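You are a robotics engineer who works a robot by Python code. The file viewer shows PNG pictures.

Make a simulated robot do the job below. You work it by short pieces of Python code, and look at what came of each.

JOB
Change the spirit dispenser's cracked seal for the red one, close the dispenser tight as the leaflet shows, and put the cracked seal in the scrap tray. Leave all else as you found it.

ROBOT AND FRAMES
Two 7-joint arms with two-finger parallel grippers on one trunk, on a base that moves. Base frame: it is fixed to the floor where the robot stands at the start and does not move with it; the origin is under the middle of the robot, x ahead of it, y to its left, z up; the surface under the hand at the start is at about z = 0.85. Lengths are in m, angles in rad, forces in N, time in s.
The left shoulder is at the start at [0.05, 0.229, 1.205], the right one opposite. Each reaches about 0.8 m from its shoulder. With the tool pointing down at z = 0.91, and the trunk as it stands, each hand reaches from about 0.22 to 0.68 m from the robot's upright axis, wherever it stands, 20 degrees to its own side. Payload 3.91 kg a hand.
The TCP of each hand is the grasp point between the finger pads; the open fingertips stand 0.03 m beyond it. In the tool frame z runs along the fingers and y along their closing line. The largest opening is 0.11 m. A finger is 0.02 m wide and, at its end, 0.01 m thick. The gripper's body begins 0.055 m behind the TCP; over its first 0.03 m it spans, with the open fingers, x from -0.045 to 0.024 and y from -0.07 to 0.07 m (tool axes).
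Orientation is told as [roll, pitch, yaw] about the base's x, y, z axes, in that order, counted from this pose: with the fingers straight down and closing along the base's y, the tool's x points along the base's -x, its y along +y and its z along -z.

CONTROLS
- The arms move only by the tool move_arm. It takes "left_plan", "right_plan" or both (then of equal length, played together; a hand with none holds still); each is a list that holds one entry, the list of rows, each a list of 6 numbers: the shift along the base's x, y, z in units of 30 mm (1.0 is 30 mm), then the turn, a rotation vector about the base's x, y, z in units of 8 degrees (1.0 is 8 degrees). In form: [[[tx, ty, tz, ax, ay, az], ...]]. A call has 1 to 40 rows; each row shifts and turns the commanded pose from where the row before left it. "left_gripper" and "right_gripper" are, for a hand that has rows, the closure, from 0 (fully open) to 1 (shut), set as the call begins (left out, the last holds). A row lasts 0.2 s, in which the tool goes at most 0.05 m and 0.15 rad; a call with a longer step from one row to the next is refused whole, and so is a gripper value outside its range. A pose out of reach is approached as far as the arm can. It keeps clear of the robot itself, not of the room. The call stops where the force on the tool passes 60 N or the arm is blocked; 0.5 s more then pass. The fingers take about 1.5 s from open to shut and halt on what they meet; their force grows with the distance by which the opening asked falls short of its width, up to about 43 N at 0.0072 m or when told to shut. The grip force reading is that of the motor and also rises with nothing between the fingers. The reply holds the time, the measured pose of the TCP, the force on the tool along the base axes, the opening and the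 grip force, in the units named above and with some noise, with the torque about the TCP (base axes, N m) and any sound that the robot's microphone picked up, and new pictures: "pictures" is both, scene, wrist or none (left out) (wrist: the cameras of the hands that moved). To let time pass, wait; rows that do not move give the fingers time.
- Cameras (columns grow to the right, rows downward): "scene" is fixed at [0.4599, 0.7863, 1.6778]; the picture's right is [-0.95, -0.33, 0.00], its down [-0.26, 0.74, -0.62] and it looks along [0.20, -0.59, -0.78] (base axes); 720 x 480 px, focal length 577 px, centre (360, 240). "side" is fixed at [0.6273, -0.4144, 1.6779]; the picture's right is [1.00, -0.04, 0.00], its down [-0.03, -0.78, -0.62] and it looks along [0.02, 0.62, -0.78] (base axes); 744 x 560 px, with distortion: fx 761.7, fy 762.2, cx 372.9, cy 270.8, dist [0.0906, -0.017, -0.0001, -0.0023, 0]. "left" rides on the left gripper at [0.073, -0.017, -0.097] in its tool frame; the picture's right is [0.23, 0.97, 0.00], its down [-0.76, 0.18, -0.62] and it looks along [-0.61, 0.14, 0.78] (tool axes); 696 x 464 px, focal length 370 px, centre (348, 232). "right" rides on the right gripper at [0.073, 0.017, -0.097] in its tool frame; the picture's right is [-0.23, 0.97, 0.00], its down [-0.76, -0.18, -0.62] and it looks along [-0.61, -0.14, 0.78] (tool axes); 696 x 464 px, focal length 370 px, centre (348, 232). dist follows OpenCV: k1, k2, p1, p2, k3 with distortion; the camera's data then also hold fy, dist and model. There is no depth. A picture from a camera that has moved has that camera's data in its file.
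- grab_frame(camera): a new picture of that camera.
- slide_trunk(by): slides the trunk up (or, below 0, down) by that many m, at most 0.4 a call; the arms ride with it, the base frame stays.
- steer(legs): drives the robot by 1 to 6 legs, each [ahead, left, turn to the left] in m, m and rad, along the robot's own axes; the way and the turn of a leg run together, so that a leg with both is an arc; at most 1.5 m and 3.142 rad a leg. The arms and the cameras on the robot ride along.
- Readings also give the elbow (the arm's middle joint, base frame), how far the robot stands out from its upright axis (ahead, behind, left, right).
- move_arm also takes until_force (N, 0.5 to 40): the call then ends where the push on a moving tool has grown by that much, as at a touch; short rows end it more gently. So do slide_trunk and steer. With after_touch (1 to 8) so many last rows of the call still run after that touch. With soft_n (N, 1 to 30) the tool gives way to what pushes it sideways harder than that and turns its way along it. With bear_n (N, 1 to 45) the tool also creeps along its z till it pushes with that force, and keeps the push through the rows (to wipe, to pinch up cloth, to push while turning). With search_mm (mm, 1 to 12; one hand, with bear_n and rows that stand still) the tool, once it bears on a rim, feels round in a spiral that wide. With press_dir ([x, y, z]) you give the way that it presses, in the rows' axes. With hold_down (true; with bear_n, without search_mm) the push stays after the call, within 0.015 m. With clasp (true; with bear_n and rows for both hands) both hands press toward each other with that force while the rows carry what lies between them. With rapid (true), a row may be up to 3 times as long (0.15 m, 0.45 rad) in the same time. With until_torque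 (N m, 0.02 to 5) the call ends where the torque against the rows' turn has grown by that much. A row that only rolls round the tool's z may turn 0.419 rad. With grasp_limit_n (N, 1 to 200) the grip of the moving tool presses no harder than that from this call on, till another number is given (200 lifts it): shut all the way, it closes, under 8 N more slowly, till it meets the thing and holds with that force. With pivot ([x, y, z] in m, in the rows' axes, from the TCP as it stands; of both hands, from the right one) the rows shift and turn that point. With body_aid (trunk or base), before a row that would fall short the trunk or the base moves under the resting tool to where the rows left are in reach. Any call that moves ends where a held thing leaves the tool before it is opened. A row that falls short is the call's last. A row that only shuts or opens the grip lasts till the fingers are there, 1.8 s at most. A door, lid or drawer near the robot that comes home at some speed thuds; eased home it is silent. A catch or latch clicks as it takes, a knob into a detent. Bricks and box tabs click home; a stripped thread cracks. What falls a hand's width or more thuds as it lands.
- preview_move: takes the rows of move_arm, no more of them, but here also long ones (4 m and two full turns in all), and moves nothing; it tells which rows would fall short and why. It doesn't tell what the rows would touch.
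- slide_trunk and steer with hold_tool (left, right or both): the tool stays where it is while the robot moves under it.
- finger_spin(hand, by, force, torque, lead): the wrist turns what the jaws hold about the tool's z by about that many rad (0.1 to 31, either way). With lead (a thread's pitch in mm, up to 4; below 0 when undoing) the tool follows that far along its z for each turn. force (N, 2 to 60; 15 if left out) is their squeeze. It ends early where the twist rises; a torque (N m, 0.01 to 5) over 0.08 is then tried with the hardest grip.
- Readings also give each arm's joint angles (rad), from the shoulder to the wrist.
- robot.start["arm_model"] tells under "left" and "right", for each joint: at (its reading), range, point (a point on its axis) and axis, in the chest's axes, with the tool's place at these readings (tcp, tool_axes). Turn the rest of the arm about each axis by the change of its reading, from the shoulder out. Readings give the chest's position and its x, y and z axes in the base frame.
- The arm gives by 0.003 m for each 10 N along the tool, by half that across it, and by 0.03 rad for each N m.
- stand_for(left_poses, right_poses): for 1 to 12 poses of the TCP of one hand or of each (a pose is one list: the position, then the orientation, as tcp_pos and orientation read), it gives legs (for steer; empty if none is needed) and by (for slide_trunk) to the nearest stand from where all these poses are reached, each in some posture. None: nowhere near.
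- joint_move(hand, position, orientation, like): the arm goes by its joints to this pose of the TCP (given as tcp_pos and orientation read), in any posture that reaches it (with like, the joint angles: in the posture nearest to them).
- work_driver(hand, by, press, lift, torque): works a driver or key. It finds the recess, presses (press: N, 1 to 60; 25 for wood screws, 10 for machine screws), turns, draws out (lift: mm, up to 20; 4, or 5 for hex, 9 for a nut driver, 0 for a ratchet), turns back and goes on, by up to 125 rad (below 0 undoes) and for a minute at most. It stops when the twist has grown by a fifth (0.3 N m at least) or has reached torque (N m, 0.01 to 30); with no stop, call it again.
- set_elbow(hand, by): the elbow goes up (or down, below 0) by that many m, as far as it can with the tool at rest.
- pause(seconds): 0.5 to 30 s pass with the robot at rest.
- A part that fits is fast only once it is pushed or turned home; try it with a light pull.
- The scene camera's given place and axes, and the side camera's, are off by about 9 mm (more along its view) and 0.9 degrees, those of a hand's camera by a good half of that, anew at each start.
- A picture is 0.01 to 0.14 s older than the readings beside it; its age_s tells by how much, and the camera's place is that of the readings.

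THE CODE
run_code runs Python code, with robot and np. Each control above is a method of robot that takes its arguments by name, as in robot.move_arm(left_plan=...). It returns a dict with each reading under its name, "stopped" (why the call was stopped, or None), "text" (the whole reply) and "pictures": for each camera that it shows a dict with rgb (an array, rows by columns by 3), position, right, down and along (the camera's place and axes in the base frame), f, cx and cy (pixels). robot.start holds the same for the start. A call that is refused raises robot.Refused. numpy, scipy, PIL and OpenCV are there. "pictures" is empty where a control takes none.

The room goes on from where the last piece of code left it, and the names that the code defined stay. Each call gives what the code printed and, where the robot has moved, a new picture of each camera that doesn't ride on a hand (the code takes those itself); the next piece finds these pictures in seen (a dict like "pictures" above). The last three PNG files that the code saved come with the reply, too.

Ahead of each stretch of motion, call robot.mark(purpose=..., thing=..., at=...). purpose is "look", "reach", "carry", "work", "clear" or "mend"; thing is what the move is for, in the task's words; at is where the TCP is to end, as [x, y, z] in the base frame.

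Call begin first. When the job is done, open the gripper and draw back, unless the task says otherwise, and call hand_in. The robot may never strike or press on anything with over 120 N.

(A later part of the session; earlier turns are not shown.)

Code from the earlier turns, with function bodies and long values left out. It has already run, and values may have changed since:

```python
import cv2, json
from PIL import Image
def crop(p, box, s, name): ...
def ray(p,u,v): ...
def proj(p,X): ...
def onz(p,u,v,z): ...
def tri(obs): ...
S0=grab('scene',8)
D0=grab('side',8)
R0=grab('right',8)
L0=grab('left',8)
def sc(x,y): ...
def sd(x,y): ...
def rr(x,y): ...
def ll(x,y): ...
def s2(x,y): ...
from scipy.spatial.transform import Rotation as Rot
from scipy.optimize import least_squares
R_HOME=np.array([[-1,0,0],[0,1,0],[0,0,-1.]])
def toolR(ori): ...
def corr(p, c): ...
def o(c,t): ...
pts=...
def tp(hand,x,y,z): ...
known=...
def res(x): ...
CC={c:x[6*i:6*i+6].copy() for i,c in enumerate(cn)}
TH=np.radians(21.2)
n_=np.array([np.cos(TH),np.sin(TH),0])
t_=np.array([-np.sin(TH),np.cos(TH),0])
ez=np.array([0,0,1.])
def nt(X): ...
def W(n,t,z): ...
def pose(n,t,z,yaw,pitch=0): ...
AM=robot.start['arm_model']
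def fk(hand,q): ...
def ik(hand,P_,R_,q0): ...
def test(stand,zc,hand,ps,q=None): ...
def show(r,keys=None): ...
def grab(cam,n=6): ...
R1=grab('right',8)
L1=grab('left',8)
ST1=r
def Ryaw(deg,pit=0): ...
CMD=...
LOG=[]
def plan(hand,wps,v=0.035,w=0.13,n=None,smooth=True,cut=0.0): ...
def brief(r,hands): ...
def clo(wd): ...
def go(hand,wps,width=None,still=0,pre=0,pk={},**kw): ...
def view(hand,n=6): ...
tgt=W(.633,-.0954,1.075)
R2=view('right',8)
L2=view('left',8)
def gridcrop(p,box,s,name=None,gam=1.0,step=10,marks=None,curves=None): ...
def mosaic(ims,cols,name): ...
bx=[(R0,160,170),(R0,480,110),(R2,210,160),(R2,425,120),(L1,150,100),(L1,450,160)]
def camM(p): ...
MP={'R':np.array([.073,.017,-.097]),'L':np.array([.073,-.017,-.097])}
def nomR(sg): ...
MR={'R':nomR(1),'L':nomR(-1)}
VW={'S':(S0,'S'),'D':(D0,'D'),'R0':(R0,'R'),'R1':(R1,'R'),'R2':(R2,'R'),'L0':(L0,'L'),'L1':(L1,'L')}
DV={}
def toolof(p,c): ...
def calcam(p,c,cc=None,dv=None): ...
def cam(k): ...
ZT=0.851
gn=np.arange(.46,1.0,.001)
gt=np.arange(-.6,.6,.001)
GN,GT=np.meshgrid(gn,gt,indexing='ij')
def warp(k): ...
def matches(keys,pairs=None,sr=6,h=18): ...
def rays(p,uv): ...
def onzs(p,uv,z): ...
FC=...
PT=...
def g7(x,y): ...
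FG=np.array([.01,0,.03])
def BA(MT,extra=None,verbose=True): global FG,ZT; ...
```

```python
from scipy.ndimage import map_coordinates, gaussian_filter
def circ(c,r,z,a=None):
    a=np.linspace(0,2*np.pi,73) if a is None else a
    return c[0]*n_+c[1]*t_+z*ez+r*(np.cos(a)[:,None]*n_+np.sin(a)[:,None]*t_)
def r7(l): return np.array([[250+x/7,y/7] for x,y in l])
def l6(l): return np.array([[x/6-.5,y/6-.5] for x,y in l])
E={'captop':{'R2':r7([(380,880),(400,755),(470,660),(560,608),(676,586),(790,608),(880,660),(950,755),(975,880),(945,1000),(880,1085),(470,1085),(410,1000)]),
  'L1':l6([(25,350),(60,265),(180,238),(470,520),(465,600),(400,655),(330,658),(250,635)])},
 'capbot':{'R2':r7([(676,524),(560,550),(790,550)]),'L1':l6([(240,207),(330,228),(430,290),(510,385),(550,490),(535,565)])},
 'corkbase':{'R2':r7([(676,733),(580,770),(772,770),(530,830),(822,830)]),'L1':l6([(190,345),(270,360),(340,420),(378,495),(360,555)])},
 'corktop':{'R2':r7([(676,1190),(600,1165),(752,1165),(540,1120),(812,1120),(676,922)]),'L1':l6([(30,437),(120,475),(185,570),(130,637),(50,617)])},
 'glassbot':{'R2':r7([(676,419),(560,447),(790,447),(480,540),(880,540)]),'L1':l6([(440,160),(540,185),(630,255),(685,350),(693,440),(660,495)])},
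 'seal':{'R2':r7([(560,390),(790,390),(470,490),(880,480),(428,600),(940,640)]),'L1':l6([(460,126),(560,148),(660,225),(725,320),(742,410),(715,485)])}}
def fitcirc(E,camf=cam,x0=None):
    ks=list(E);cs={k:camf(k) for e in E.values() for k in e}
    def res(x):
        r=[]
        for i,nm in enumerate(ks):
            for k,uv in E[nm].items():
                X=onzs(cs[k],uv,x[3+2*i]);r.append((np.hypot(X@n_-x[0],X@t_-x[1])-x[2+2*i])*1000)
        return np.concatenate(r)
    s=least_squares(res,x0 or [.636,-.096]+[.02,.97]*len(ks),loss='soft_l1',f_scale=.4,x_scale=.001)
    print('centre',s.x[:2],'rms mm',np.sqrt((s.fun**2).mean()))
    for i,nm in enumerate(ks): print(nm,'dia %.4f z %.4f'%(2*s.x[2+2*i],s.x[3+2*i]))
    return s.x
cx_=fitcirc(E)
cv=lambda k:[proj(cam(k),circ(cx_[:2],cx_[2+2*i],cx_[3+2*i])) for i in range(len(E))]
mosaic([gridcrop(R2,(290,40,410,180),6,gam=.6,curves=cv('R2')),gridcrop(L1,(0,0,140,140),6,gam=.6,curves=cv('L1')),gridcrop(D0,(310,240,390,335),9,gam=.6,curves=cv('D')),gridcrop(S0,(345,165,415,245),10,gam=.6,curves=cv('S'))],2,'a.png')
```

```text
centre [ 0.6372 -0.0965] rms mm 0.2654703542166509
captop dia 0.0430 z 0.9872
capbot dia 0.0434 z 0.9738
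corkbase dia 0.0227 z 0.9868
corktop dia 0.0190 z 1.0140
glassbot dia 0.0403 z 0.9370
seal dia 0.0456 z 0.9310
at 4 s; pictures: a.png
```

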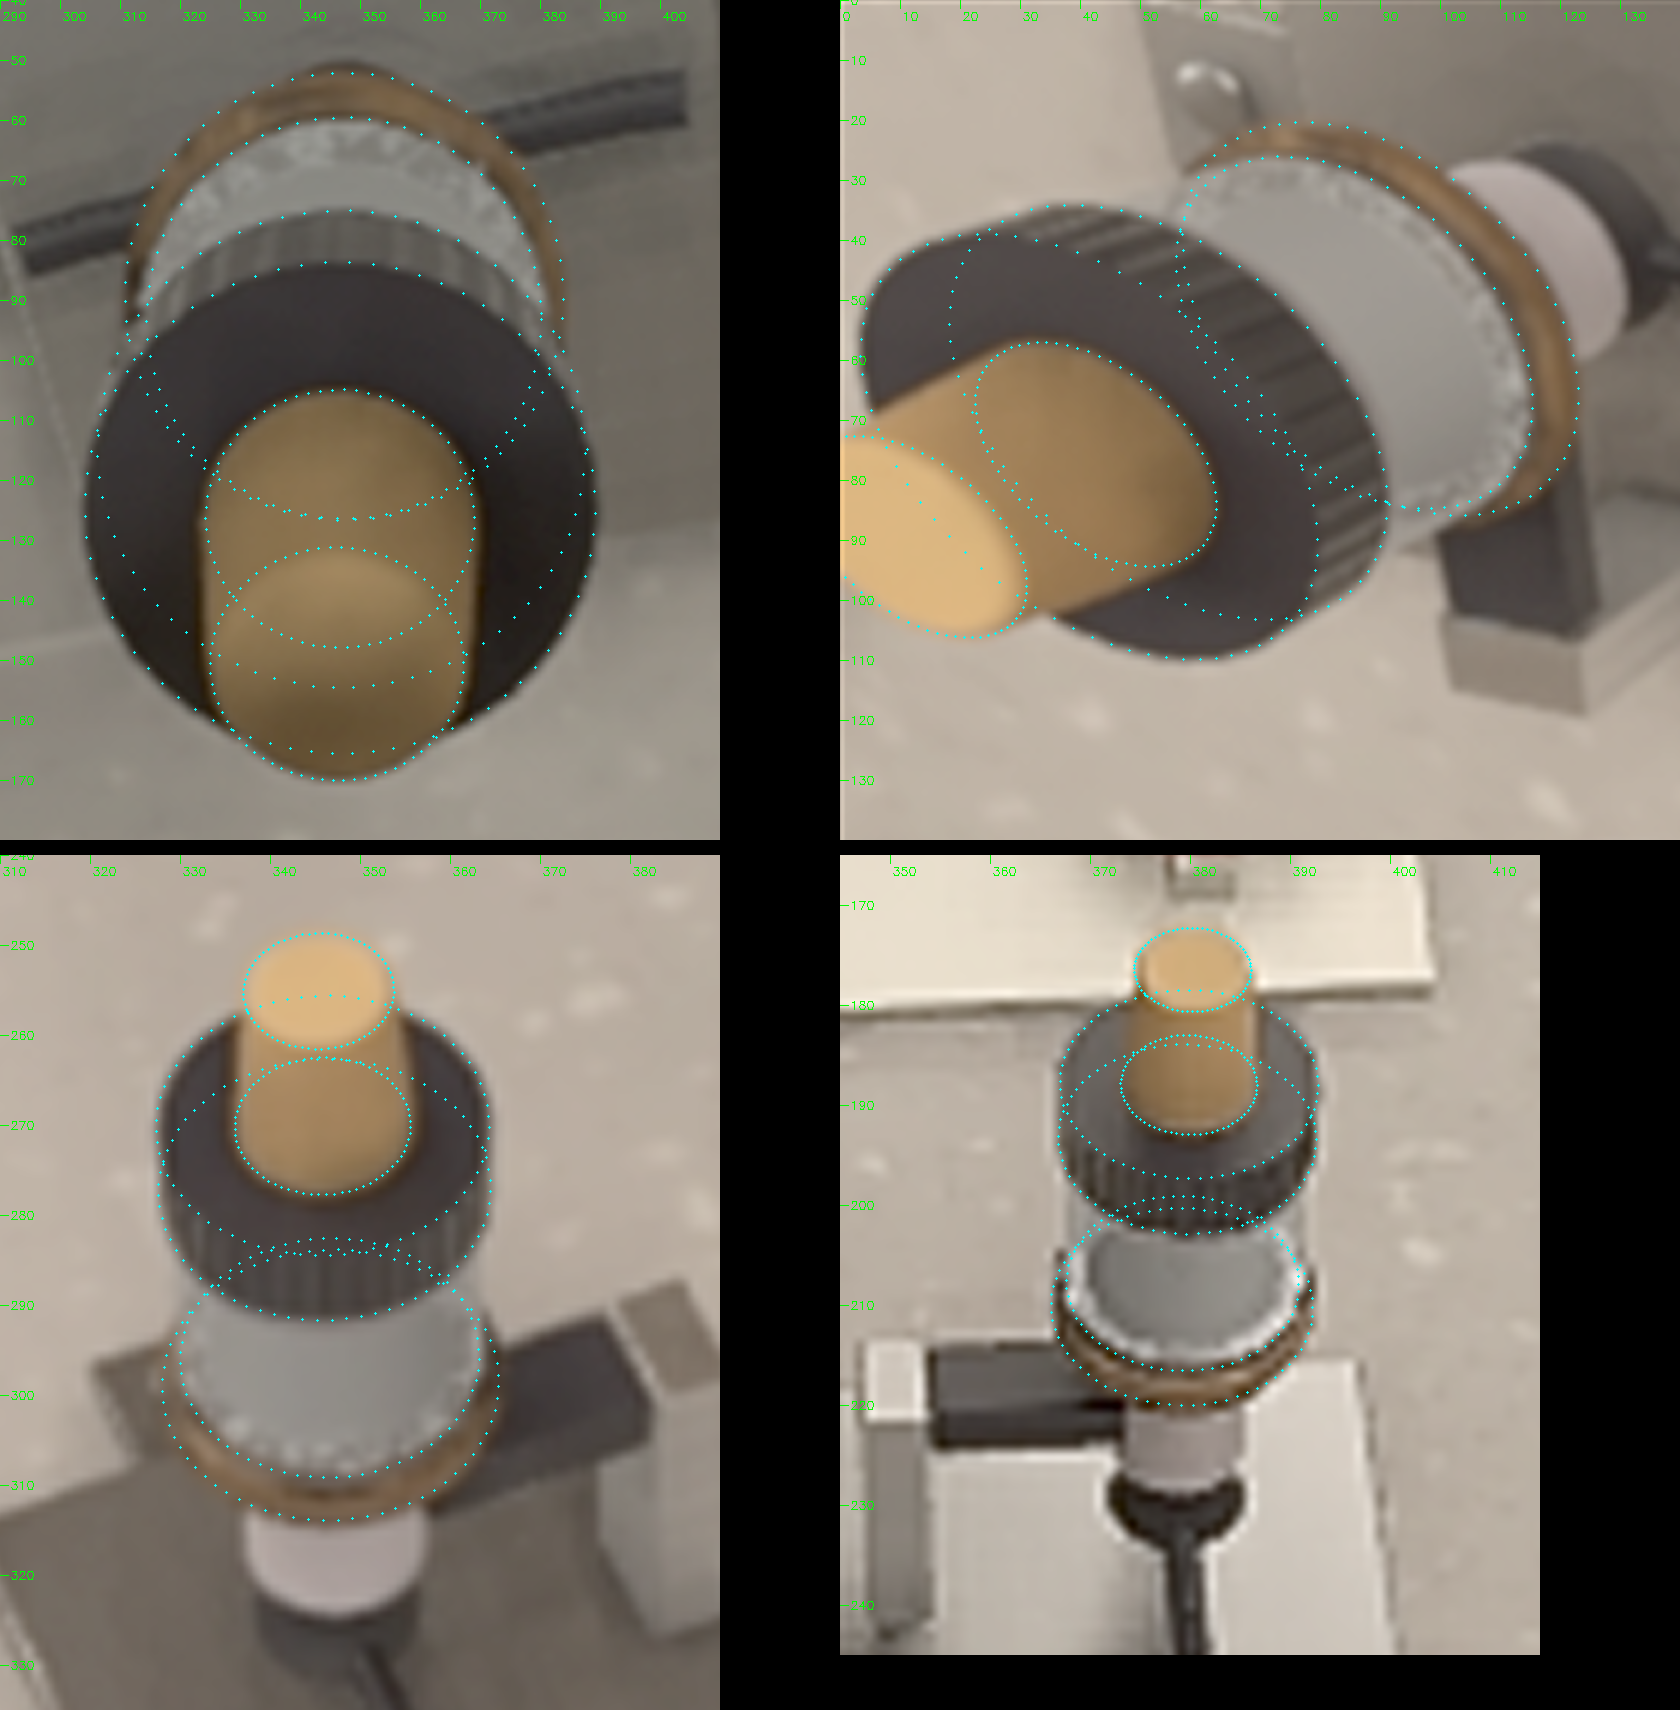

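```python
AX=np.array([.6372,-.0965])
r=go('right',[(W(.6376,-.0965,1.045),Ryaw(-18)),(W(.6376,-.0965,1.0042),Ryaw(-30))],width=0.056,pk=dict(v=.018))
R3=view('right',8);VW['R3']=(R3,'R')
gridcrop(R3,(230,60,470,300),5,'a.png',gam=.6,curves=cv('R3'))
```

```text
t=5.9 stopped=None
 right nt=[ 0.6399 -0.0962  1.005 ] cmd=[ 0.6376 -0.0965  1.0042] rp=[-0.005  0.002] yaw=-29.9 F(nt)=[ 0.8 -0.9  0.2] T=[0.0, 0.01, -0.01] w=0.0559 gf=0.1 q=[1.529, 0.147, -1.553, 1.693, -1.607, 1.592, -1.072]
 chest [0.2879, -0.0399, 1.2032]
 right joints allow a turn about the tool's z of: [4.189, -1.92]
at 6 s; pictures: scene, side, a.png
```

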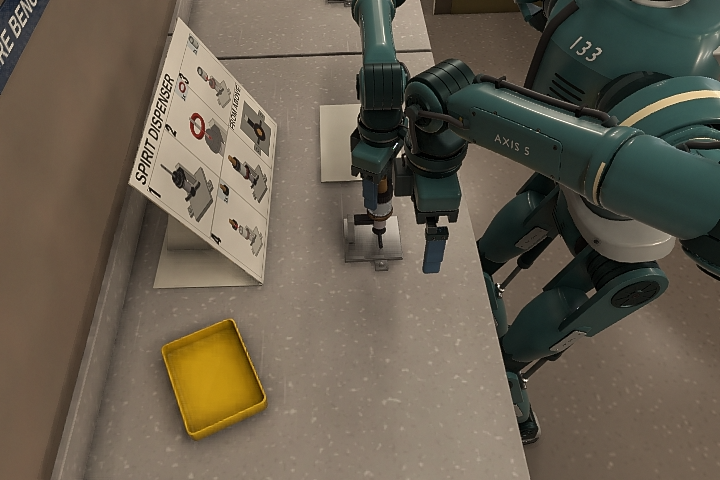

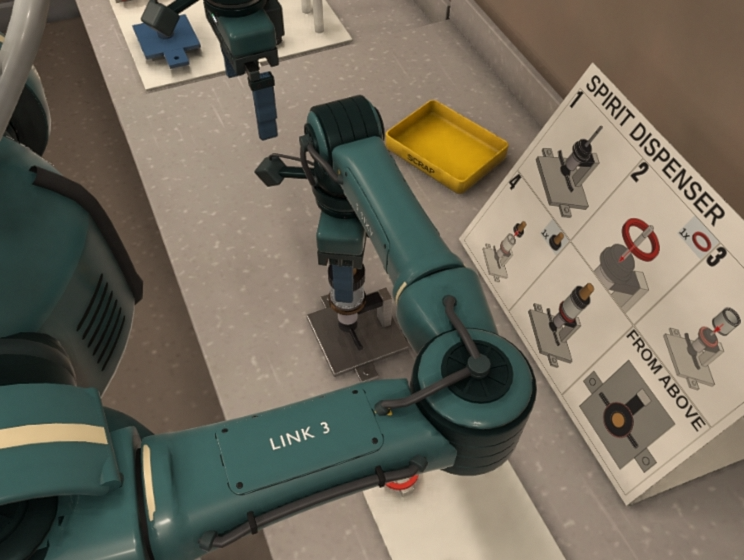

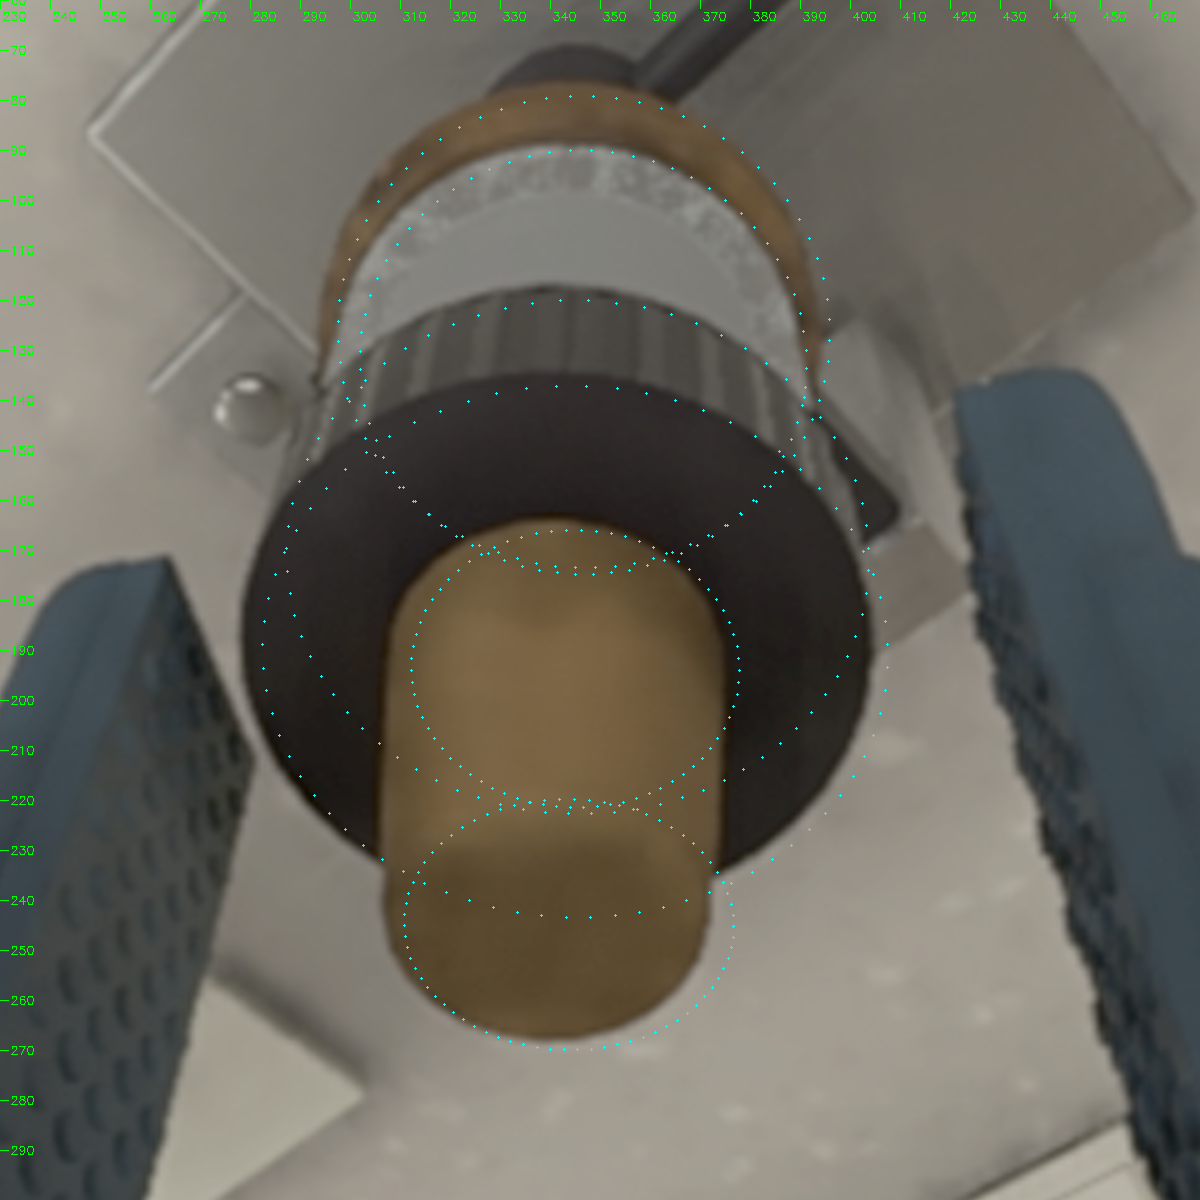

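```python
def edgepts(q,c,r,z,a0,a1,n=24,sr=4,pol=0,ch=None,sig=.8):
    # a0,a1 degrees, counted from the direction toward the camera
    g=q['rgb'].astype(float); g=g.mean(2) if ch is None else g@np.array(ch,float)
    g=gaussian_filter(g,sig)
    d=nt(q['position'])[:2]-np.array(c[:2]); a=np.arctan2(d[1],d[0])+np.radians(np.linspace(a0,a1,n))
    u=proj(q,circ(c,r,z,a));tg=proj(q,circ(c,r,z,a+.01))-u;uo=proj(q,circ(c,r*1.02,z,a))-u
    N=np.stack([tg[:,1],-tg[:,0]],1);N/=np.linalg.norm(N,axis=1)[:,None];N*=np.sign((N*uo).sum(1))[:,None]
    s=np.arange(-sr,sr+.01,.1);out=[]
    for p,nn in zip(u,N):
        pr=map_coordinates(g,[p[1]+s*nn[1],p[0]+s*nn[0]],order=3,mode='nearest');gr=np.gradient(pr)
        gr=np.abs(gr) if pol==0 else gr*pol
        i=gr.argmax()
        if 1<i<len(s)-2 and gr[i]>.1: out.append(p+s[i]*nn)
    return np.array(out)
def cfit(q,uv,z,r=None):
    X=onzs(q,uv,z);a=X@n_;b=X@t_
    f=lambda x:(np.hypot(a-x[0],b-x[1])-(r or x[2]))*1000
    s=least_squares(f,[a.mean(),b.mean(),.02],loss='soft_l1',f_scale=.15,x_scale=.001)
    return s.x[:2],(r or s.x[2]),np.median(np.abs(s.fun))
def intool(p,c,X):
    t,R=toolof(p,c);return R.T@(X-t)
def capfit(p,c='R',z=.9872,c0=None):
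    q=calcam(p,c);ce=AX if c0 is None else c0
    for it in range(3):
        uv=np.vstack([edgepts(q,ce,.0215,z,-135,135,50,sr=5 if it==0 else 2.5,pol=1)])
        ce,rr_,e=cfit(q,uv,z)
    return ce,rr_,e,len(uv)
for p in (R2,R3):
    ce,rr_,e,n=capfit(p);print(ce,2*rr_,e,n,'tool',intool(p,'R',W(*ce,.9872))*1000)
print(nt(R3['position']),nt(calcam(R3,'R',np.zeros(6))['position']))
def fkw(hand,r):
    p,R,_=fk(hand,r[hand+'_joint angles']);A=Rot.from_euler('z',0.3719).as_matrix()
    return nt(A@p+np.array([0.2876,-0.0400,1.204])),Rot.from_matrix(A@R@R_HOME.T).as_euler('xyz')
print(fkw('right',ST1),nt(R1['cmd'][0]))
for l in LOG: print(fkw('right',l[3]),nt(l[1]))
```

```text
[ 0.6376 -0.0967] 0.04322661266101347 0.031412687467775174 50 tool [-4.5944 -1.178  87.8016]
[ 0.6358 -0.097 ] 0.04355778267853607 0.03092065510598707 50 tool [ 1.2907 -1.2479 17.007 ]
[ 0.585  -0.0425  1.102 ] [ 0.583  -0.0453  1.1013]
(array([ 0.7363, -0.2065,  1.1146]), array([ 0.0014, -0.0004,  0.3709])) [ 0.7357 -0.2062  1.1151]
(array([ 0.6331, -0.0955,  1.0771]), array([-0.0011, -0.0014,  0.3705])) [ 0.633  -0.0954  1.075 ]
(array([ 0.6399, -0.0967,  1.0057]), array([-0.0057,  0.0008, -0.1525])) [ 0.6376 -0.0965  1.0042]
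at 6 s; pictures: none, as the robot has not moved
```

```python
CH=np.array([0.2876,-0.0400,1.204]);HD=0.3722
def fkp(hand,r,ch=None,hd=None):
    p,R,_=fk(hand,r[hand+'_joint angles']);A=Rot.from_euler('z',HD if hd is None else hd).as_matrix()
    return A@p+(CH if ch is None else ch),A@R
R0['cmd']=fkp('right',robot.start,np.array([0,0,1.204]),0);L0['cmd']=fkp('left',robot.start,np.array([0,0,1.204]),0)
R1['cmd']=fkp('right',ST1);L1['cmd']=fkp('left',ST1);R2['cmd']=fkp('right',LOG[0][3]);R3['cmd']=fkp('right',LOG[1][3])
DV.clear()
PT['pl2'].append(('R3',230+90/5,60+133/5));PT['pl4'].append(('R3',230+1197/5,60+213/5))
FC.append(('R',.056,1,-1,230+168/5,60+555/5));FC.append(('R',.056,-1,-1,230+254/5,60+765/5))
for it in range(2):
    MT=matches(list(VW),sr=6); s=BA(MT,verbose=it==1)
for nm,(r_,z_,a,pol,ch) in {'captop':(.0215,.9875,135,1,None),'corkbase':(.01135,.9875,70,-1,None)}.items():
    for k in ('R2','R3'):
        E[nm][k]=edgepts(cam(k),AX,r_,z_+.0005,-a,a,16,sr=3,pol=pol,ch=ch)
cx_=fitcirc(E)
for k in ('R2','R3'):
    q=cam(k);uv=edgepts(q,cx_[:2],.0215,cx_[3],-135,135,50,sr=3,pol=1);print(cfit(q,uv,cx_[3]))
print('hand now',nt(R3['cmd'][0]+DV['R3'][:3]))
```

```text
S [ 0.0047 -0.0102 -0.0071 -0.0017  0.0106  0.022 ]
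D [ 0.003  -0.0011 -0.0021 -0.0004  0.0109 -0.0003]
R [ 0.0012  0.0001  0.0075  0.0028 -0.0018 -0.0038]
L [ 0.0011  0.005  -0.0032  0.0015 -0.0038  0.0037]
R0 [0.5421 0.0088 0.4454 0.1573 0.1817 0.3777]
R1 [-0.2686 -0.3333  0.2605  0.2242  0.2967  1.4606]
R2 [-0.3629 -0.0841 -0.515  -0.0193  0.4229 -0.2983]
L0 [ 0.4444  0.3585  0.3039 -0.198   0.2766 -0.2021]
L1 [-0.1313 -0.0063  0.3118  0.1827 -0.1929  0.2217]
R3 [-0.5572  0.117  -0.9214 -1.0573 -0.5095 -1.2565]
zt 0.8493066151392348 fg [0.0095 0.001  0.03  ] rms 0.23212329960947375
finger res [-0.2  0.1  0.1 -0.3 -0.3  0.   0.2  1.1 -0.4  0.   0.1  0.8  0.  -0.5
 -0.   0.2  0.1 -0.5 -0.   0.3 -0.1 -0.1  0.2  0.1  0.3 -1. ]
cork [ 0.6364 -0.0966  1.0164]
mat1 [ 0.572  -0.2468  0.8546]
mat2 [ 0.7408 -0.2482  0.8532]
mat3 [ 0.571  -0.4842  0.8546]
pl1 [ 0.5985 -0.048   0.854 ]
pl2 [ 0.5985 -0.1452  0.8553]
pl3 [ 0.7006 -0.1463  0.8569]
post [ 0.6881 -0.0966  0.9148]
pl4 [ 0.701  -0.0477  0.8571]
centre [ 0.6375 -0.0966] rms mm 0.22583278707428972
captop dia 0.0434 z 0.9879
capbot dia 0.0436 z 0.9744
corkbase dia 0.0228 z 0.9877
corktop dia 0.0190 z 1.0145
glassbot dia 0.0404 z 0.9376
seal dia 0.0457 z 0.9316
(array([ 0.6375, -0.0966]), np.float64(0.02174398344507716), np.float64(0.03211228929182221))
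(array([ 0.6375, -0.0966]), np.float64(0.021797101814951134), np.float64(0.028306288740568425))
hand now [ 0.6394 -0.0963  1.0047]
at 6 s; pictures: none, as the robot has not moved
```

```python
AX=np.array([.6375,-.0966])
_brief=brief
def brief(r,hands):
    _brief(r,hands)
    for h in hands:
        p,R=fkp(h,r);e=Rot.from_matrix(Rot.from_euler('z',-TH).as_matrix()@R@R_HOME.T).as_euler('xyz')
        print('  FK',h,nt(p),'tilt(n,t)',e[:2],'yaw %.1f'%np.degrees(e[2]))
def view(hand,n=6,r=None):
    p=grab(hand,n); p['cmd']=fkp(hand,LAST if r is None else r); return p
_go=go
def go(*a,**k):
    global LAST
    LAST=_go(*a,**k);return LAST
robot.mark(purpose='reach',thing="spirit dispenser's cap",at=list(W(*AX,1.0047)))
r=go('right',[(W(.6360,-.0967,1.0042),None)],width=0.0395,still=4)
R4=view('right',6)
ce,rr_,e,n=capfit(R4,z=.9879);print(ce,2*rr_,e,n,'tool',intool(R4,'R',W(*ce,.9879))*1000)
gridcrop(R4,(230,60,470,300),4,'a.png',gam=.6)
```

```text
t=7.0 stopped=None
 right nt=[ 0.6381 -0.0965  1.0059] cmd=[ 0.636  -0.0967  1.0042] rp=[-0.004  0.   ] yaw=-30.0 F(nt)=[3.8 2.4 0.5] T=[-0.2, -0.07, 0.09] w=0.0428 gf=21.0 q=[1.527, 0.15, -1.553, 1.703, -1.609, 1.59, -1.065]
 chest [0.2883, -0.0395, 1.2032]
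 left_mean force: [-0.09, 0.15, -0.17]
 right_mean force: [3.28, 3.14, 0.01]
 right joints allow a turn about the tool's z of: [4.014, -1.92]
  FK right [ 0.6378 -0.0969  1.0051] tilt(n,t) [-0.0037  0.0016] yaw -29.9
[ 0.6369 -0.0966] 0.04383223192593278 0.03471368871801189 45 tool [ 0.9483 -0.0762 17.1694]
at 7 s; pictures: scene, side, a.png
```

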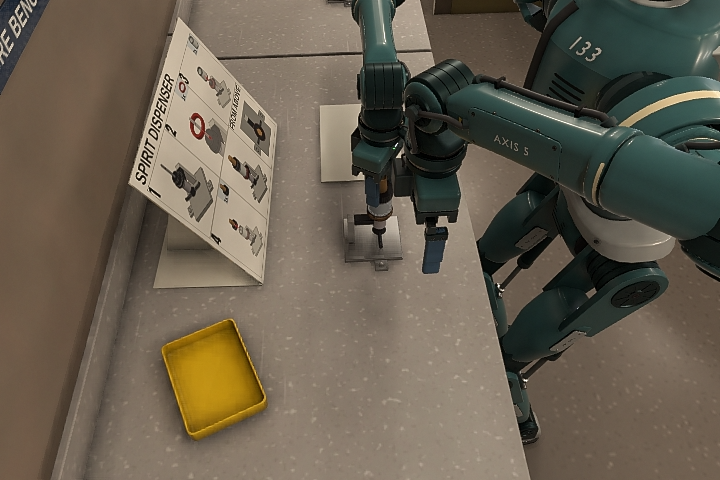

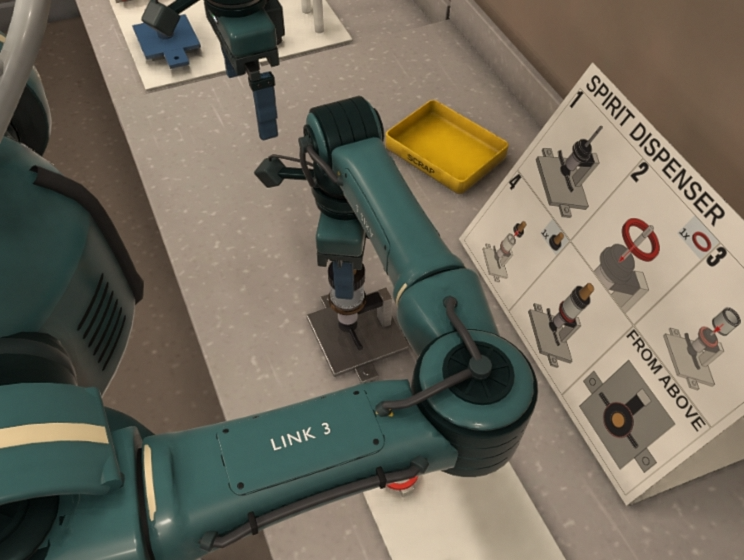

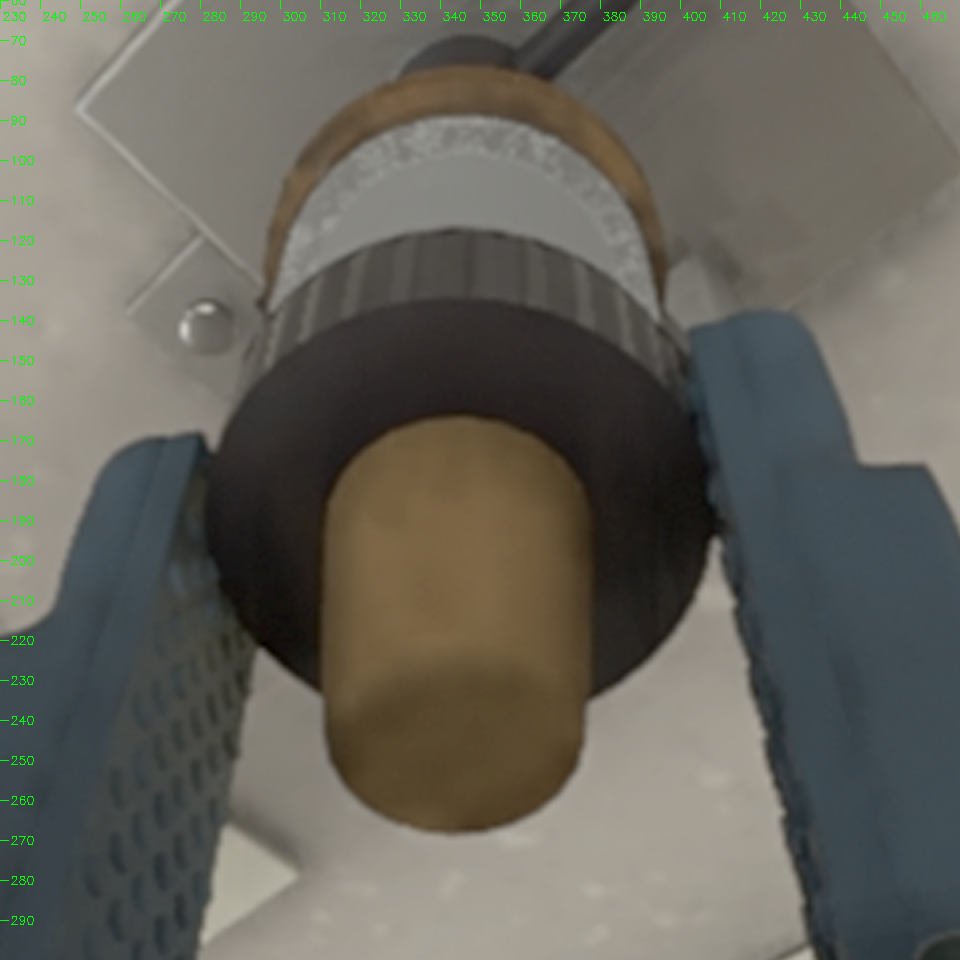

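```python
robot.mark(purpose='work',thing="spirit dispenser's cap",at=list(W(*AX,1.012)))
r=robot.finger_spin(hand='right',by=-6.3,force=25,torque=1.5,lead=-1.5);LAST=r
brief(r,['right'])
R5=view('right',6);L3=view('left',6)
gridcrop(R5,(230,60,470,300),4,'a.png',gam=.6)
gridcrop(L3,(0,0,200,140),6,'b.png',gam=.6,curves=cv('L1'))
```

```text
t=38.9 stopped=None
 right nt=[ 0.6365 -0.0972  1.0061] cmd=[ 0.636  -0.0967  1.0042] rp=[ 0.    -0.003] yaw=-29.0 F(nt)=[ 0.1 -0.   1. ] T=[-0.01, -0.02, 0.01] w=0.0648 gf=0.1 q=[1.531, 0.15, -1.553, 1.705, -1.609, 1.588, -1.079]
 chest [0.2879, -0.0399, 1.2032]
 left_mean force: [0.22, -0.25, 0.13]
 right_mean force: [0.06, 0.04, -0.03]
 fingers rolled: -6.301
 strokes: 4
  FK right [ 0.638  -0.0965  1.0064] tilt(n,t) [ 0.0001 -0.0008] yaw -29.0
at 39 s; pictures: scene, side, a.png, b.png
```

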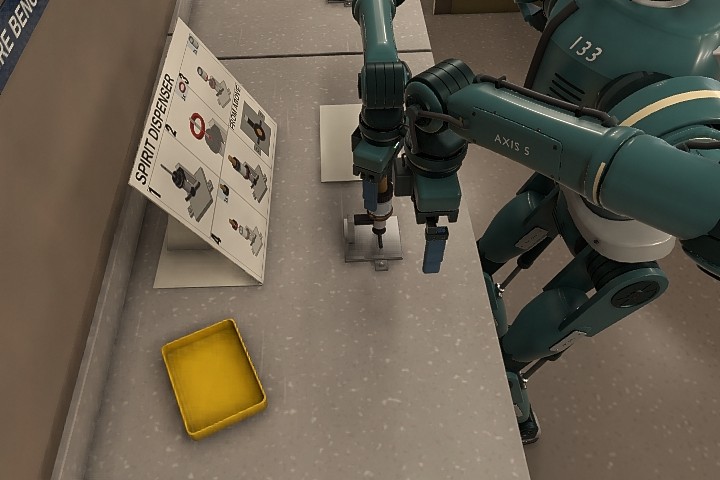

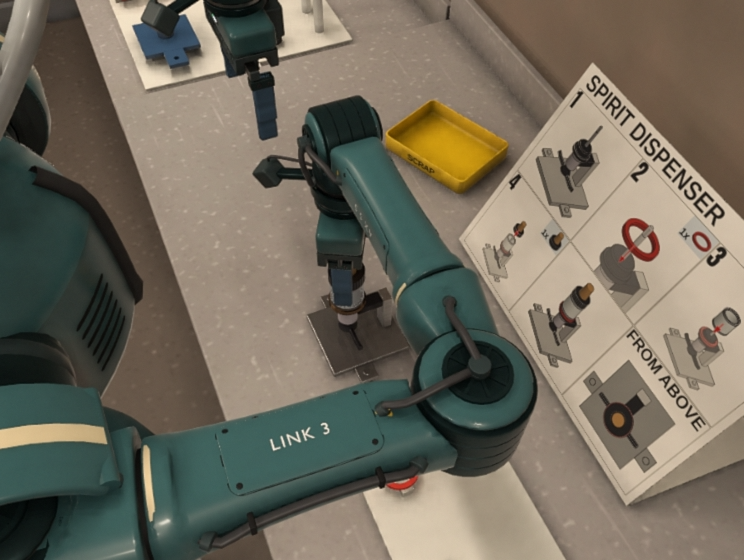

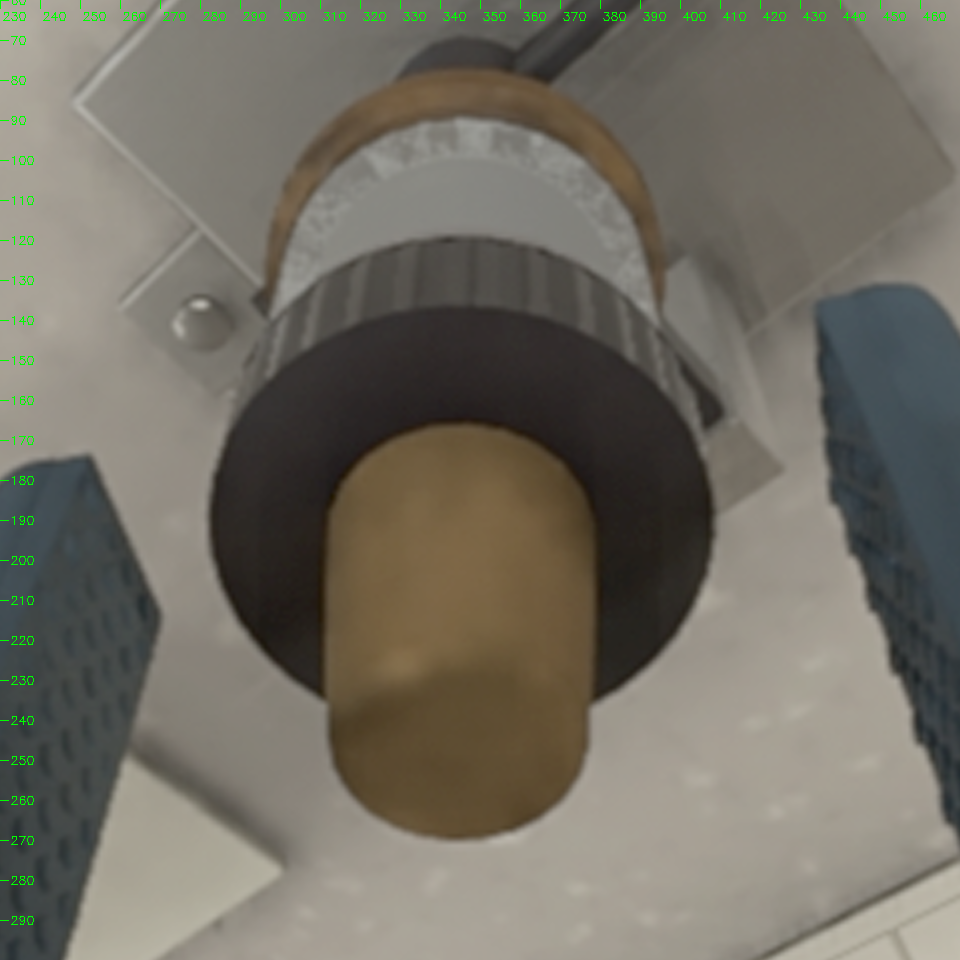

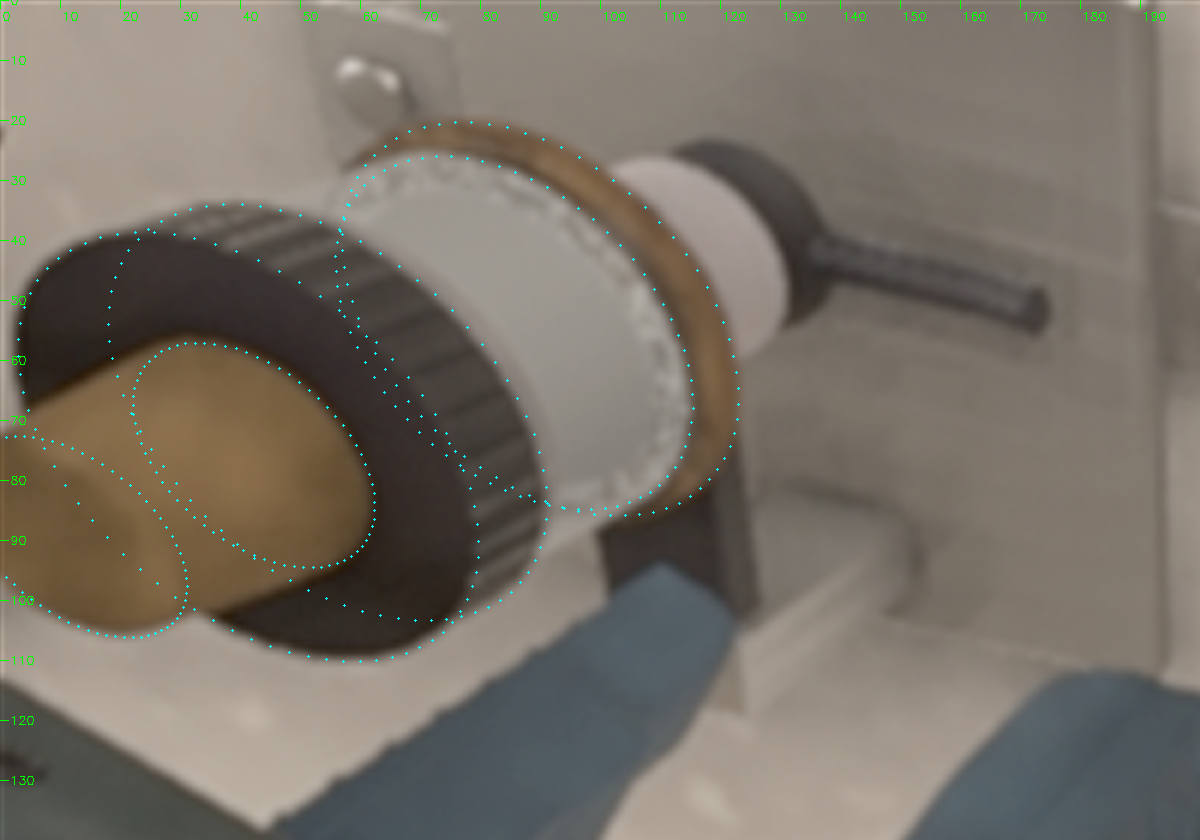

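```python
def zfit(q,uv,c,r):
    s=least_squares(lambda x:(np.linalg.norm(np.stack([onzs(q,uv,x[0])@n_,onzs(q,uv,x[0])@t_],1)-c,axis=1)-r)*1000,[.97],loss='soft_l1',f_scale=.2,x_scale=.001);return s.x[0]
def heights(p,c,dz=0):
    q=calcam(p,c,dv=DV['L1'] if c=='L' else None)
    o=[]
    for nm,r_,z_,a,pol in (('capbot',.0218,.9744+dz,50,1),('corkbase',.0114,.9877+dz,60,-1),('glassbot',.0202,.9376,50,-1),('valve',.013,.905,25,-1)):
        uv=edgepts(q,AX,r_,z_,-a,a,30,sr=3.5,pol=pol);o.append((nm,round(zfit(q,uv,AX,r_),4)))
    return o
L2['cmd']=fkp('left',LOG[0][3])
for p,c in ((L1,'L'),(L2,'L'),(L3,'L'),(R3,'R'),(R4,'R'),(R5,'R')): print(c,heights(p,c))
```

```text
Traceback (most recent call last):
  File "code21", line 3, in zfit
    s=least_squares(lambda x:(np.linalg.norm(np.stack([onzs(q,uv,x[0])@n_,onzs(q,uv,x[0])@t_],1)-c,axis=1)-r)*1000,[.97],loss='soft_l1',f_scale=.2,x_scale=.001);return s.x[0]
  File "code21", line 3, in <lambda>
    s=least_squares(lambda x:(np.linalg.norm(np.stack([onzs(q,uv,x[0])@n_,onzs(q,uv,x[0])@t_],1)-c,axis=1)-r)*1000,[.97],loss='soft_l1',f_scale=.2,x_scale=.001);return s.x[0]
                                                       ~~~~^^^^^^^^^^^
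  File "code14", line 63, in onzs
    d=rays(p,np.atleast_2d(np.array(uv,float)));return p['position']+d*((z-p['position'][2])/d[:,2])[:,None]
  File "code14", line 60, in rays
    else: xy=(uv-[p['cx'],p['cy']])/p['f']
              ~~^~~~~~~~~~~~~~~~~~
ValueError: operands could not be broadcast together with shapes (1,0) (2,)
at 39 s; pictures: none, as the robot has not moved
```

```python
def heights(p,c,dz=0):
    q=calcam(p,c,dv=DV['L1'] if c=='L' else None)
    o=[]
    for nm,r_,z_,a,pol in (('capbot',.0218,.9744+dz,50,1),('corkbase',.0114,.9877+dz,60,-1),('glassbot',.0202,.9376,50,-1)):
        uv=edgepts(q,AX,r_,z_,-a,a,30,sr=3.5,pol=pol)
        if len(uv)>3:o.append((nm,round(float(zfit(q,uv,AX,r_)),4)))
    return o
for p,c in ((L1,'L'),(L2,'L'),(L3,'L'),(R3,'R'),(R4,'R'),(R5,'R')): print(c,heights(p,c))
```

```text
L [('capbot', 0.9741), ('corkbase', 0.9634), ('glassbot', 0.8826)]
L [('capbot', 0.9744), ('corkbase', 0.9635), ('glassbot', 0.8826)]
L [('capbot', 0.9754), ('corkbase', 0.9642), ('glassbot', 0.8824)]
R [('capbot', 0.9762), ('corkbase', 0.9548), ('glassbot', 0.9416)]
R [('capbot', 0.9722), ('corkbase', 0.9868), ('glassbot', 0.9368)]
R [('capbot', 0.9748), ('corkbase', 0.9891), ('glassbot', 0.9388)]
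at 39 s; pictures: none, as the robot has not moved
```

```python
r=robot.finger_spin(hand='right',by=-18.8,force=20,torque=1.5,lead=-1.0);LAST=r
brief(r,['right'])
R6=view('right',6);L4=view('left',6)
gridcrop(R6,(230,60,470,300),4,'a.png',gam=.6)
gridcrop(L4,(0,0,200,140),6,'b.png',gam=.6,curves=cv('L1'))
```

```text
t=113.5 stopped=None
 right nt=[ 0.6371 -0.0954  1.0093] cmd=[ 0.636  -0.0967  1.0042] rp=[0.    0.002] yaw=61.2 F(nt)=[ 0.1  0.4 -0.5] T=[-0.04, -0.03, -0.02] w=0.0660 gf=0.1 q=[1.548, 0.148, -1.562, 1.705, -1.593, 1.581, -2.651]
 chest [0.2879, -0.0399, 1.2032]
 left_mean force: [0.04, -0.1, -0.05]
 right_mean force: [0.06, -0.09, 0.11]
 fingers rolled: -17.279
 strokes: 7
  FK right [ 0.6373 -0.0961  1.0092] tilt(n,t) [-0.0014  0.0014] yaw 61.2
at 114 s; pictures: scene, side, a.png, b.png
```

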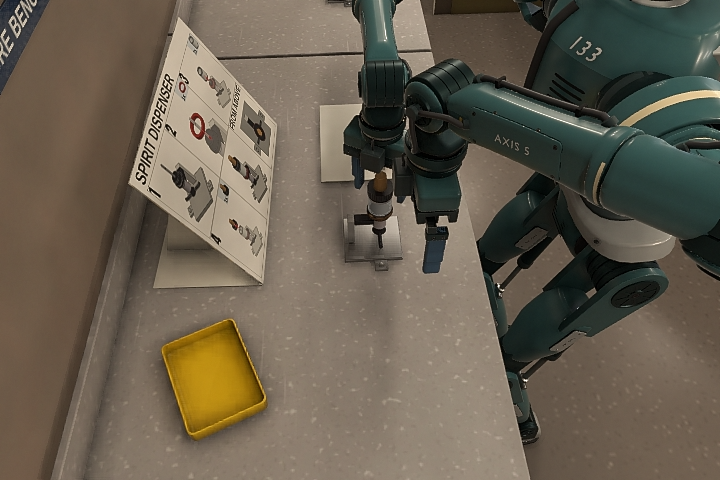

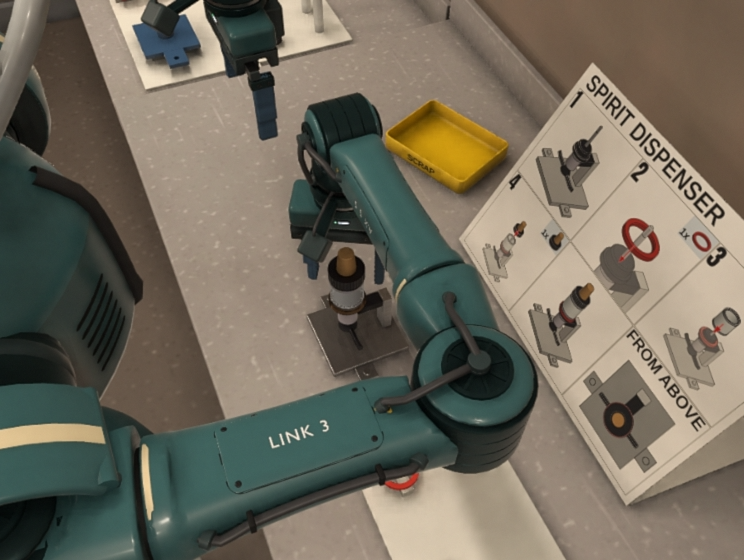

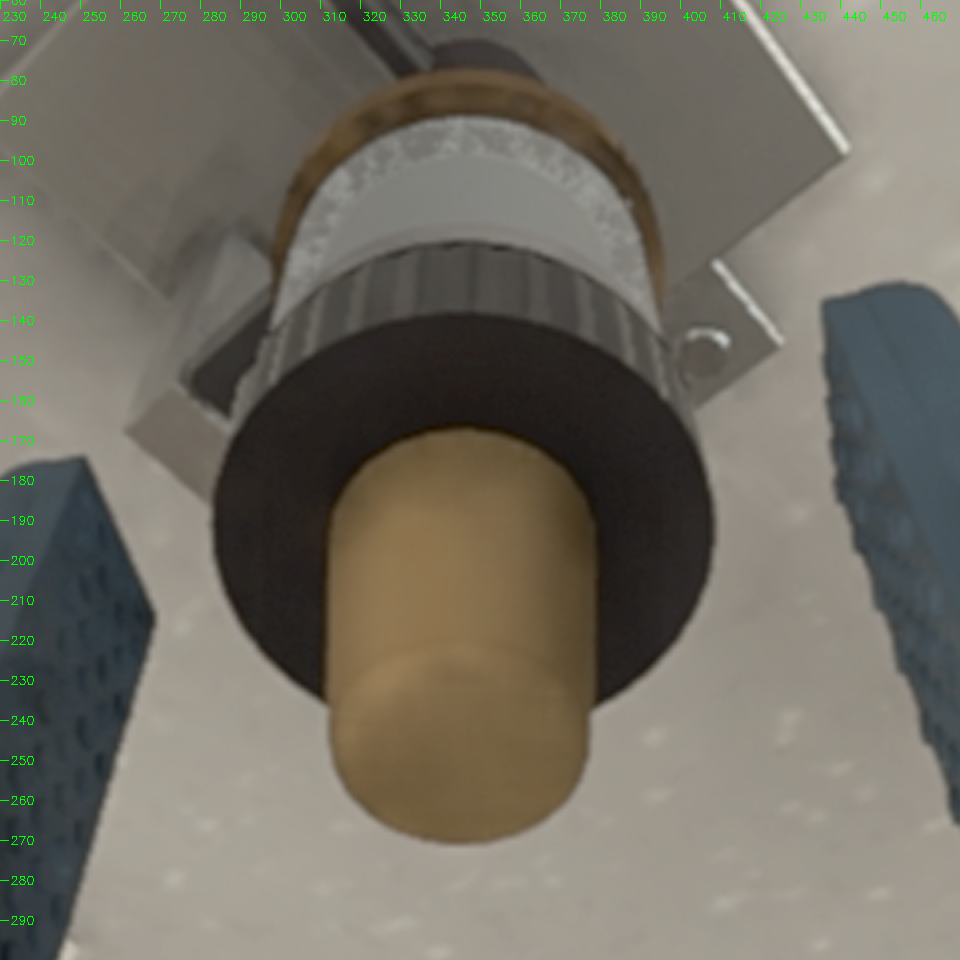

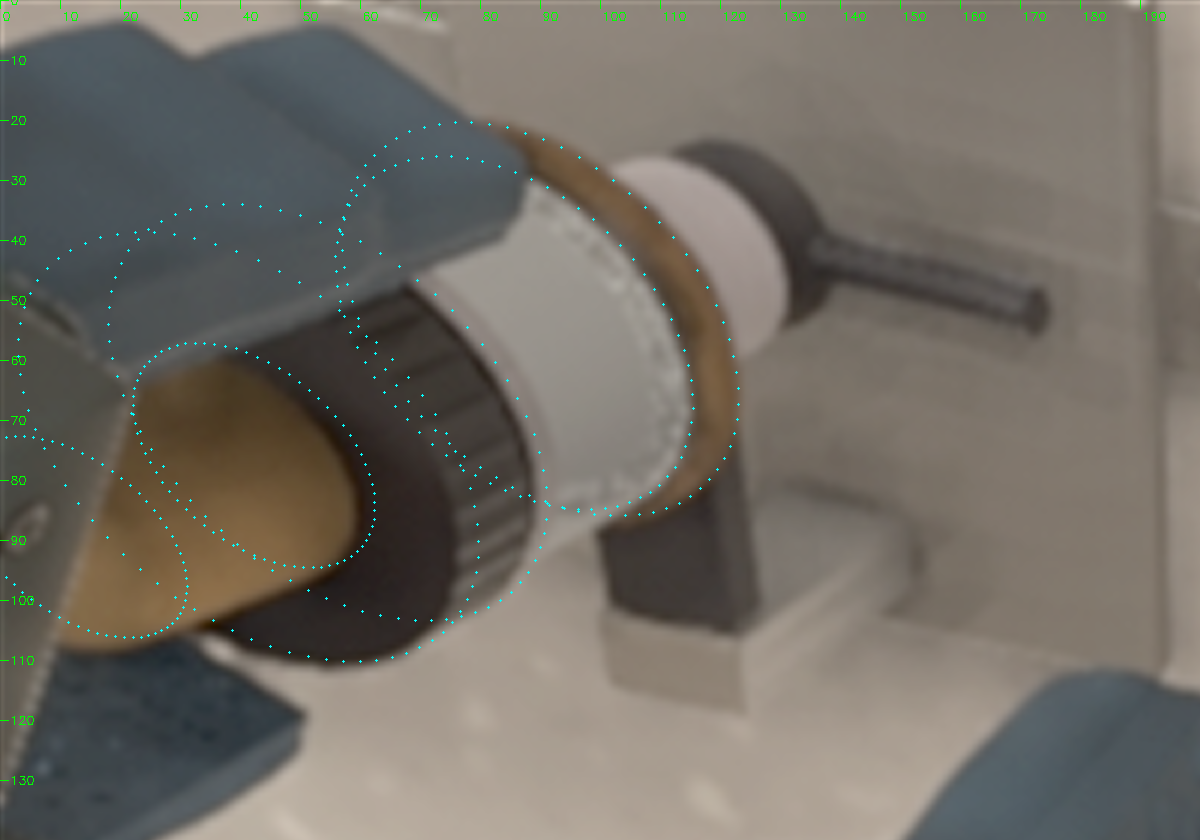

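```python
print(r['text'])
def zfit(q,uv,c,r,z0):
    s=least_squares(lambda x:(np.linalg.norm(np.stack([onzs(q,uv,x[0])@n_,onzs(q,uv,x[0])@t_],1)-c,axis=1)-r)*1000,[z0],loss='soft_l1',f_scale=.2,x_scale=.001);return s.x[0]
def Lh(p,dz,a0=-5,a1=50):
    q=calcam(p,'L',dv=DV['L1']);o=[]
    for nm,r_,z_,pol in (('capbot',.0218,.9744+dz,1),('corkbase',.0114,.9877+dz,-1),('glassbot',.0202,.9376,-1)):
        uv=edgepts(q,AX,r_,z_,a0,a1,30,sr=2.5,pol=pol)
        if len(uv)>3:o.append((nm,round(float(zfit(q,uv,AX,r_,z_)),4)))
    return o
print(Lh(L2,0),Lh(L3,.001),Lh(L4,.0035),sep='\n')
for p,z in ((R4,.9879),(R5,.9888),(R6,.9915)):
    ce,rr_,e,n=capfit(p,z=z);print(ce,2*rr_,e,n,'tool',intool(p,'R',W(*ce,z))*1000)
```

```text
time_s: 113.5
left_tcp_pos: [0.5239, 0.3027, 1.1308]
left_orientation: [0.0, 0.001, 0.373]
left_force: [0.4, 0.3, 0.3]
left_mean force: [0.04, -0.1, -0.05]
left_wrist_torque: [0.02, 0.01, -0.02]
left_grip_width: 0.1099
left_grip_force: 0.0
left_joint angles: [-0.483, 2.246, 0.731, 2.182, 2.133, -1.346, 0.946]
left_elbow: [0.2662, 0.4498, 1.3764]
right_tcp_pos: [0.6285, 0.1415, 1.0093]
right_orientation: [0.0, 0.002, 1.439]
right_force: [0.0, 0.4, -0.5]
right_mean force: [0.06, -0.09, 0.11]
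right_wrist_torque: [-0.04, -0.03, -0.02]
right_grip_width: 0.066
right_grip_force: 0.1
right_joint angles: [1.548, 0.148, -1.562, 1.705, -1.593, 1.581, -2.651]
right_elbow: [0.7146, -0.1477, 1.1962]
trunk travel left (down, up): [-0.424, 0.079]
robot x, y, heading: [0.2848, -0.0421, 0.378]
stands out: [0.445, 0.295, 0.534, 0.3]
chest position: [0.2879, -0.0399, 1.2032]
chest axes: [[0.9316, 0.3636, 0.0], [-0.3636, 0.9316, 0.0], [0.0, 0.0, 1.0]]
fingers rolled: -17.279
strokes: 7
[('capbot', 0.974), ('corkbase', 0.9878), ('glassbot', 0.9389)]
[('capbot', 0.9751), ('corkbase', 0.9886), ('glassbot', 0.9388)]
[('capbot', 0.9763), ('corkbase', 0.9917), ('glassbot', 0.9388)]
[ 0.6369 -0.0966] 0.04383223192593278 0.03471368871801189 45 tool [ 0.9483 -0.0762 17.1694]
[ 0.638  -0.0965] 0.043942989548034425 0.024182587394049396 48 tool [ 0.0224 -0.0839 17.6291]
[ 0.6377 -0.0956] 0.04390688054829324 0.0261263224257402 49 tool [-0.6224 -0.0876 17.7452]
at 114 s; pictures: none, as the robot has not moved
```

```python
r=robot.finger_spin(hand='right',by=-12.6,force=20,torque=1.5,lead=-1.0);LAST=r
brief(r,['right'])
R7=view('right',6);L5=view('left',6)
gridcrop(R7,(230,60,470,300),4,'a.png',gam=.6)
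gridcrop(L5,(0,0,200,140),6,'b.png',gam=.6,curves=cv('L1'))
```

```text
t=130.8 stopped=it has come off its thread and is still held
 right nt=[ 0.637  -0.0957  1.014 ] cmd=[ 0.636  -0.0967  1.0042] rp=[0.003 0.002] yaw=61.0 F(nt)=[-1.   0.6 -0.1] T=[0.04, 0.0, -0.02] w=0.0428 gf=16.8 q=[1.553, 0.147, -1.552, 1.7, -1.581, 1.588, -2.653]
 chest [0.2879, -0.0399, 1.2032]
 fingers rolled: -3.142
 strokes: 2
 stopped: it has come off its thread and is still held
  FK right [ 0.6375 -0.0954  1.0141] tilt(n,t) [0.005  0.0015] yaw 61.1
at 131 s; pictures: scene, side, a.png, b.png
```

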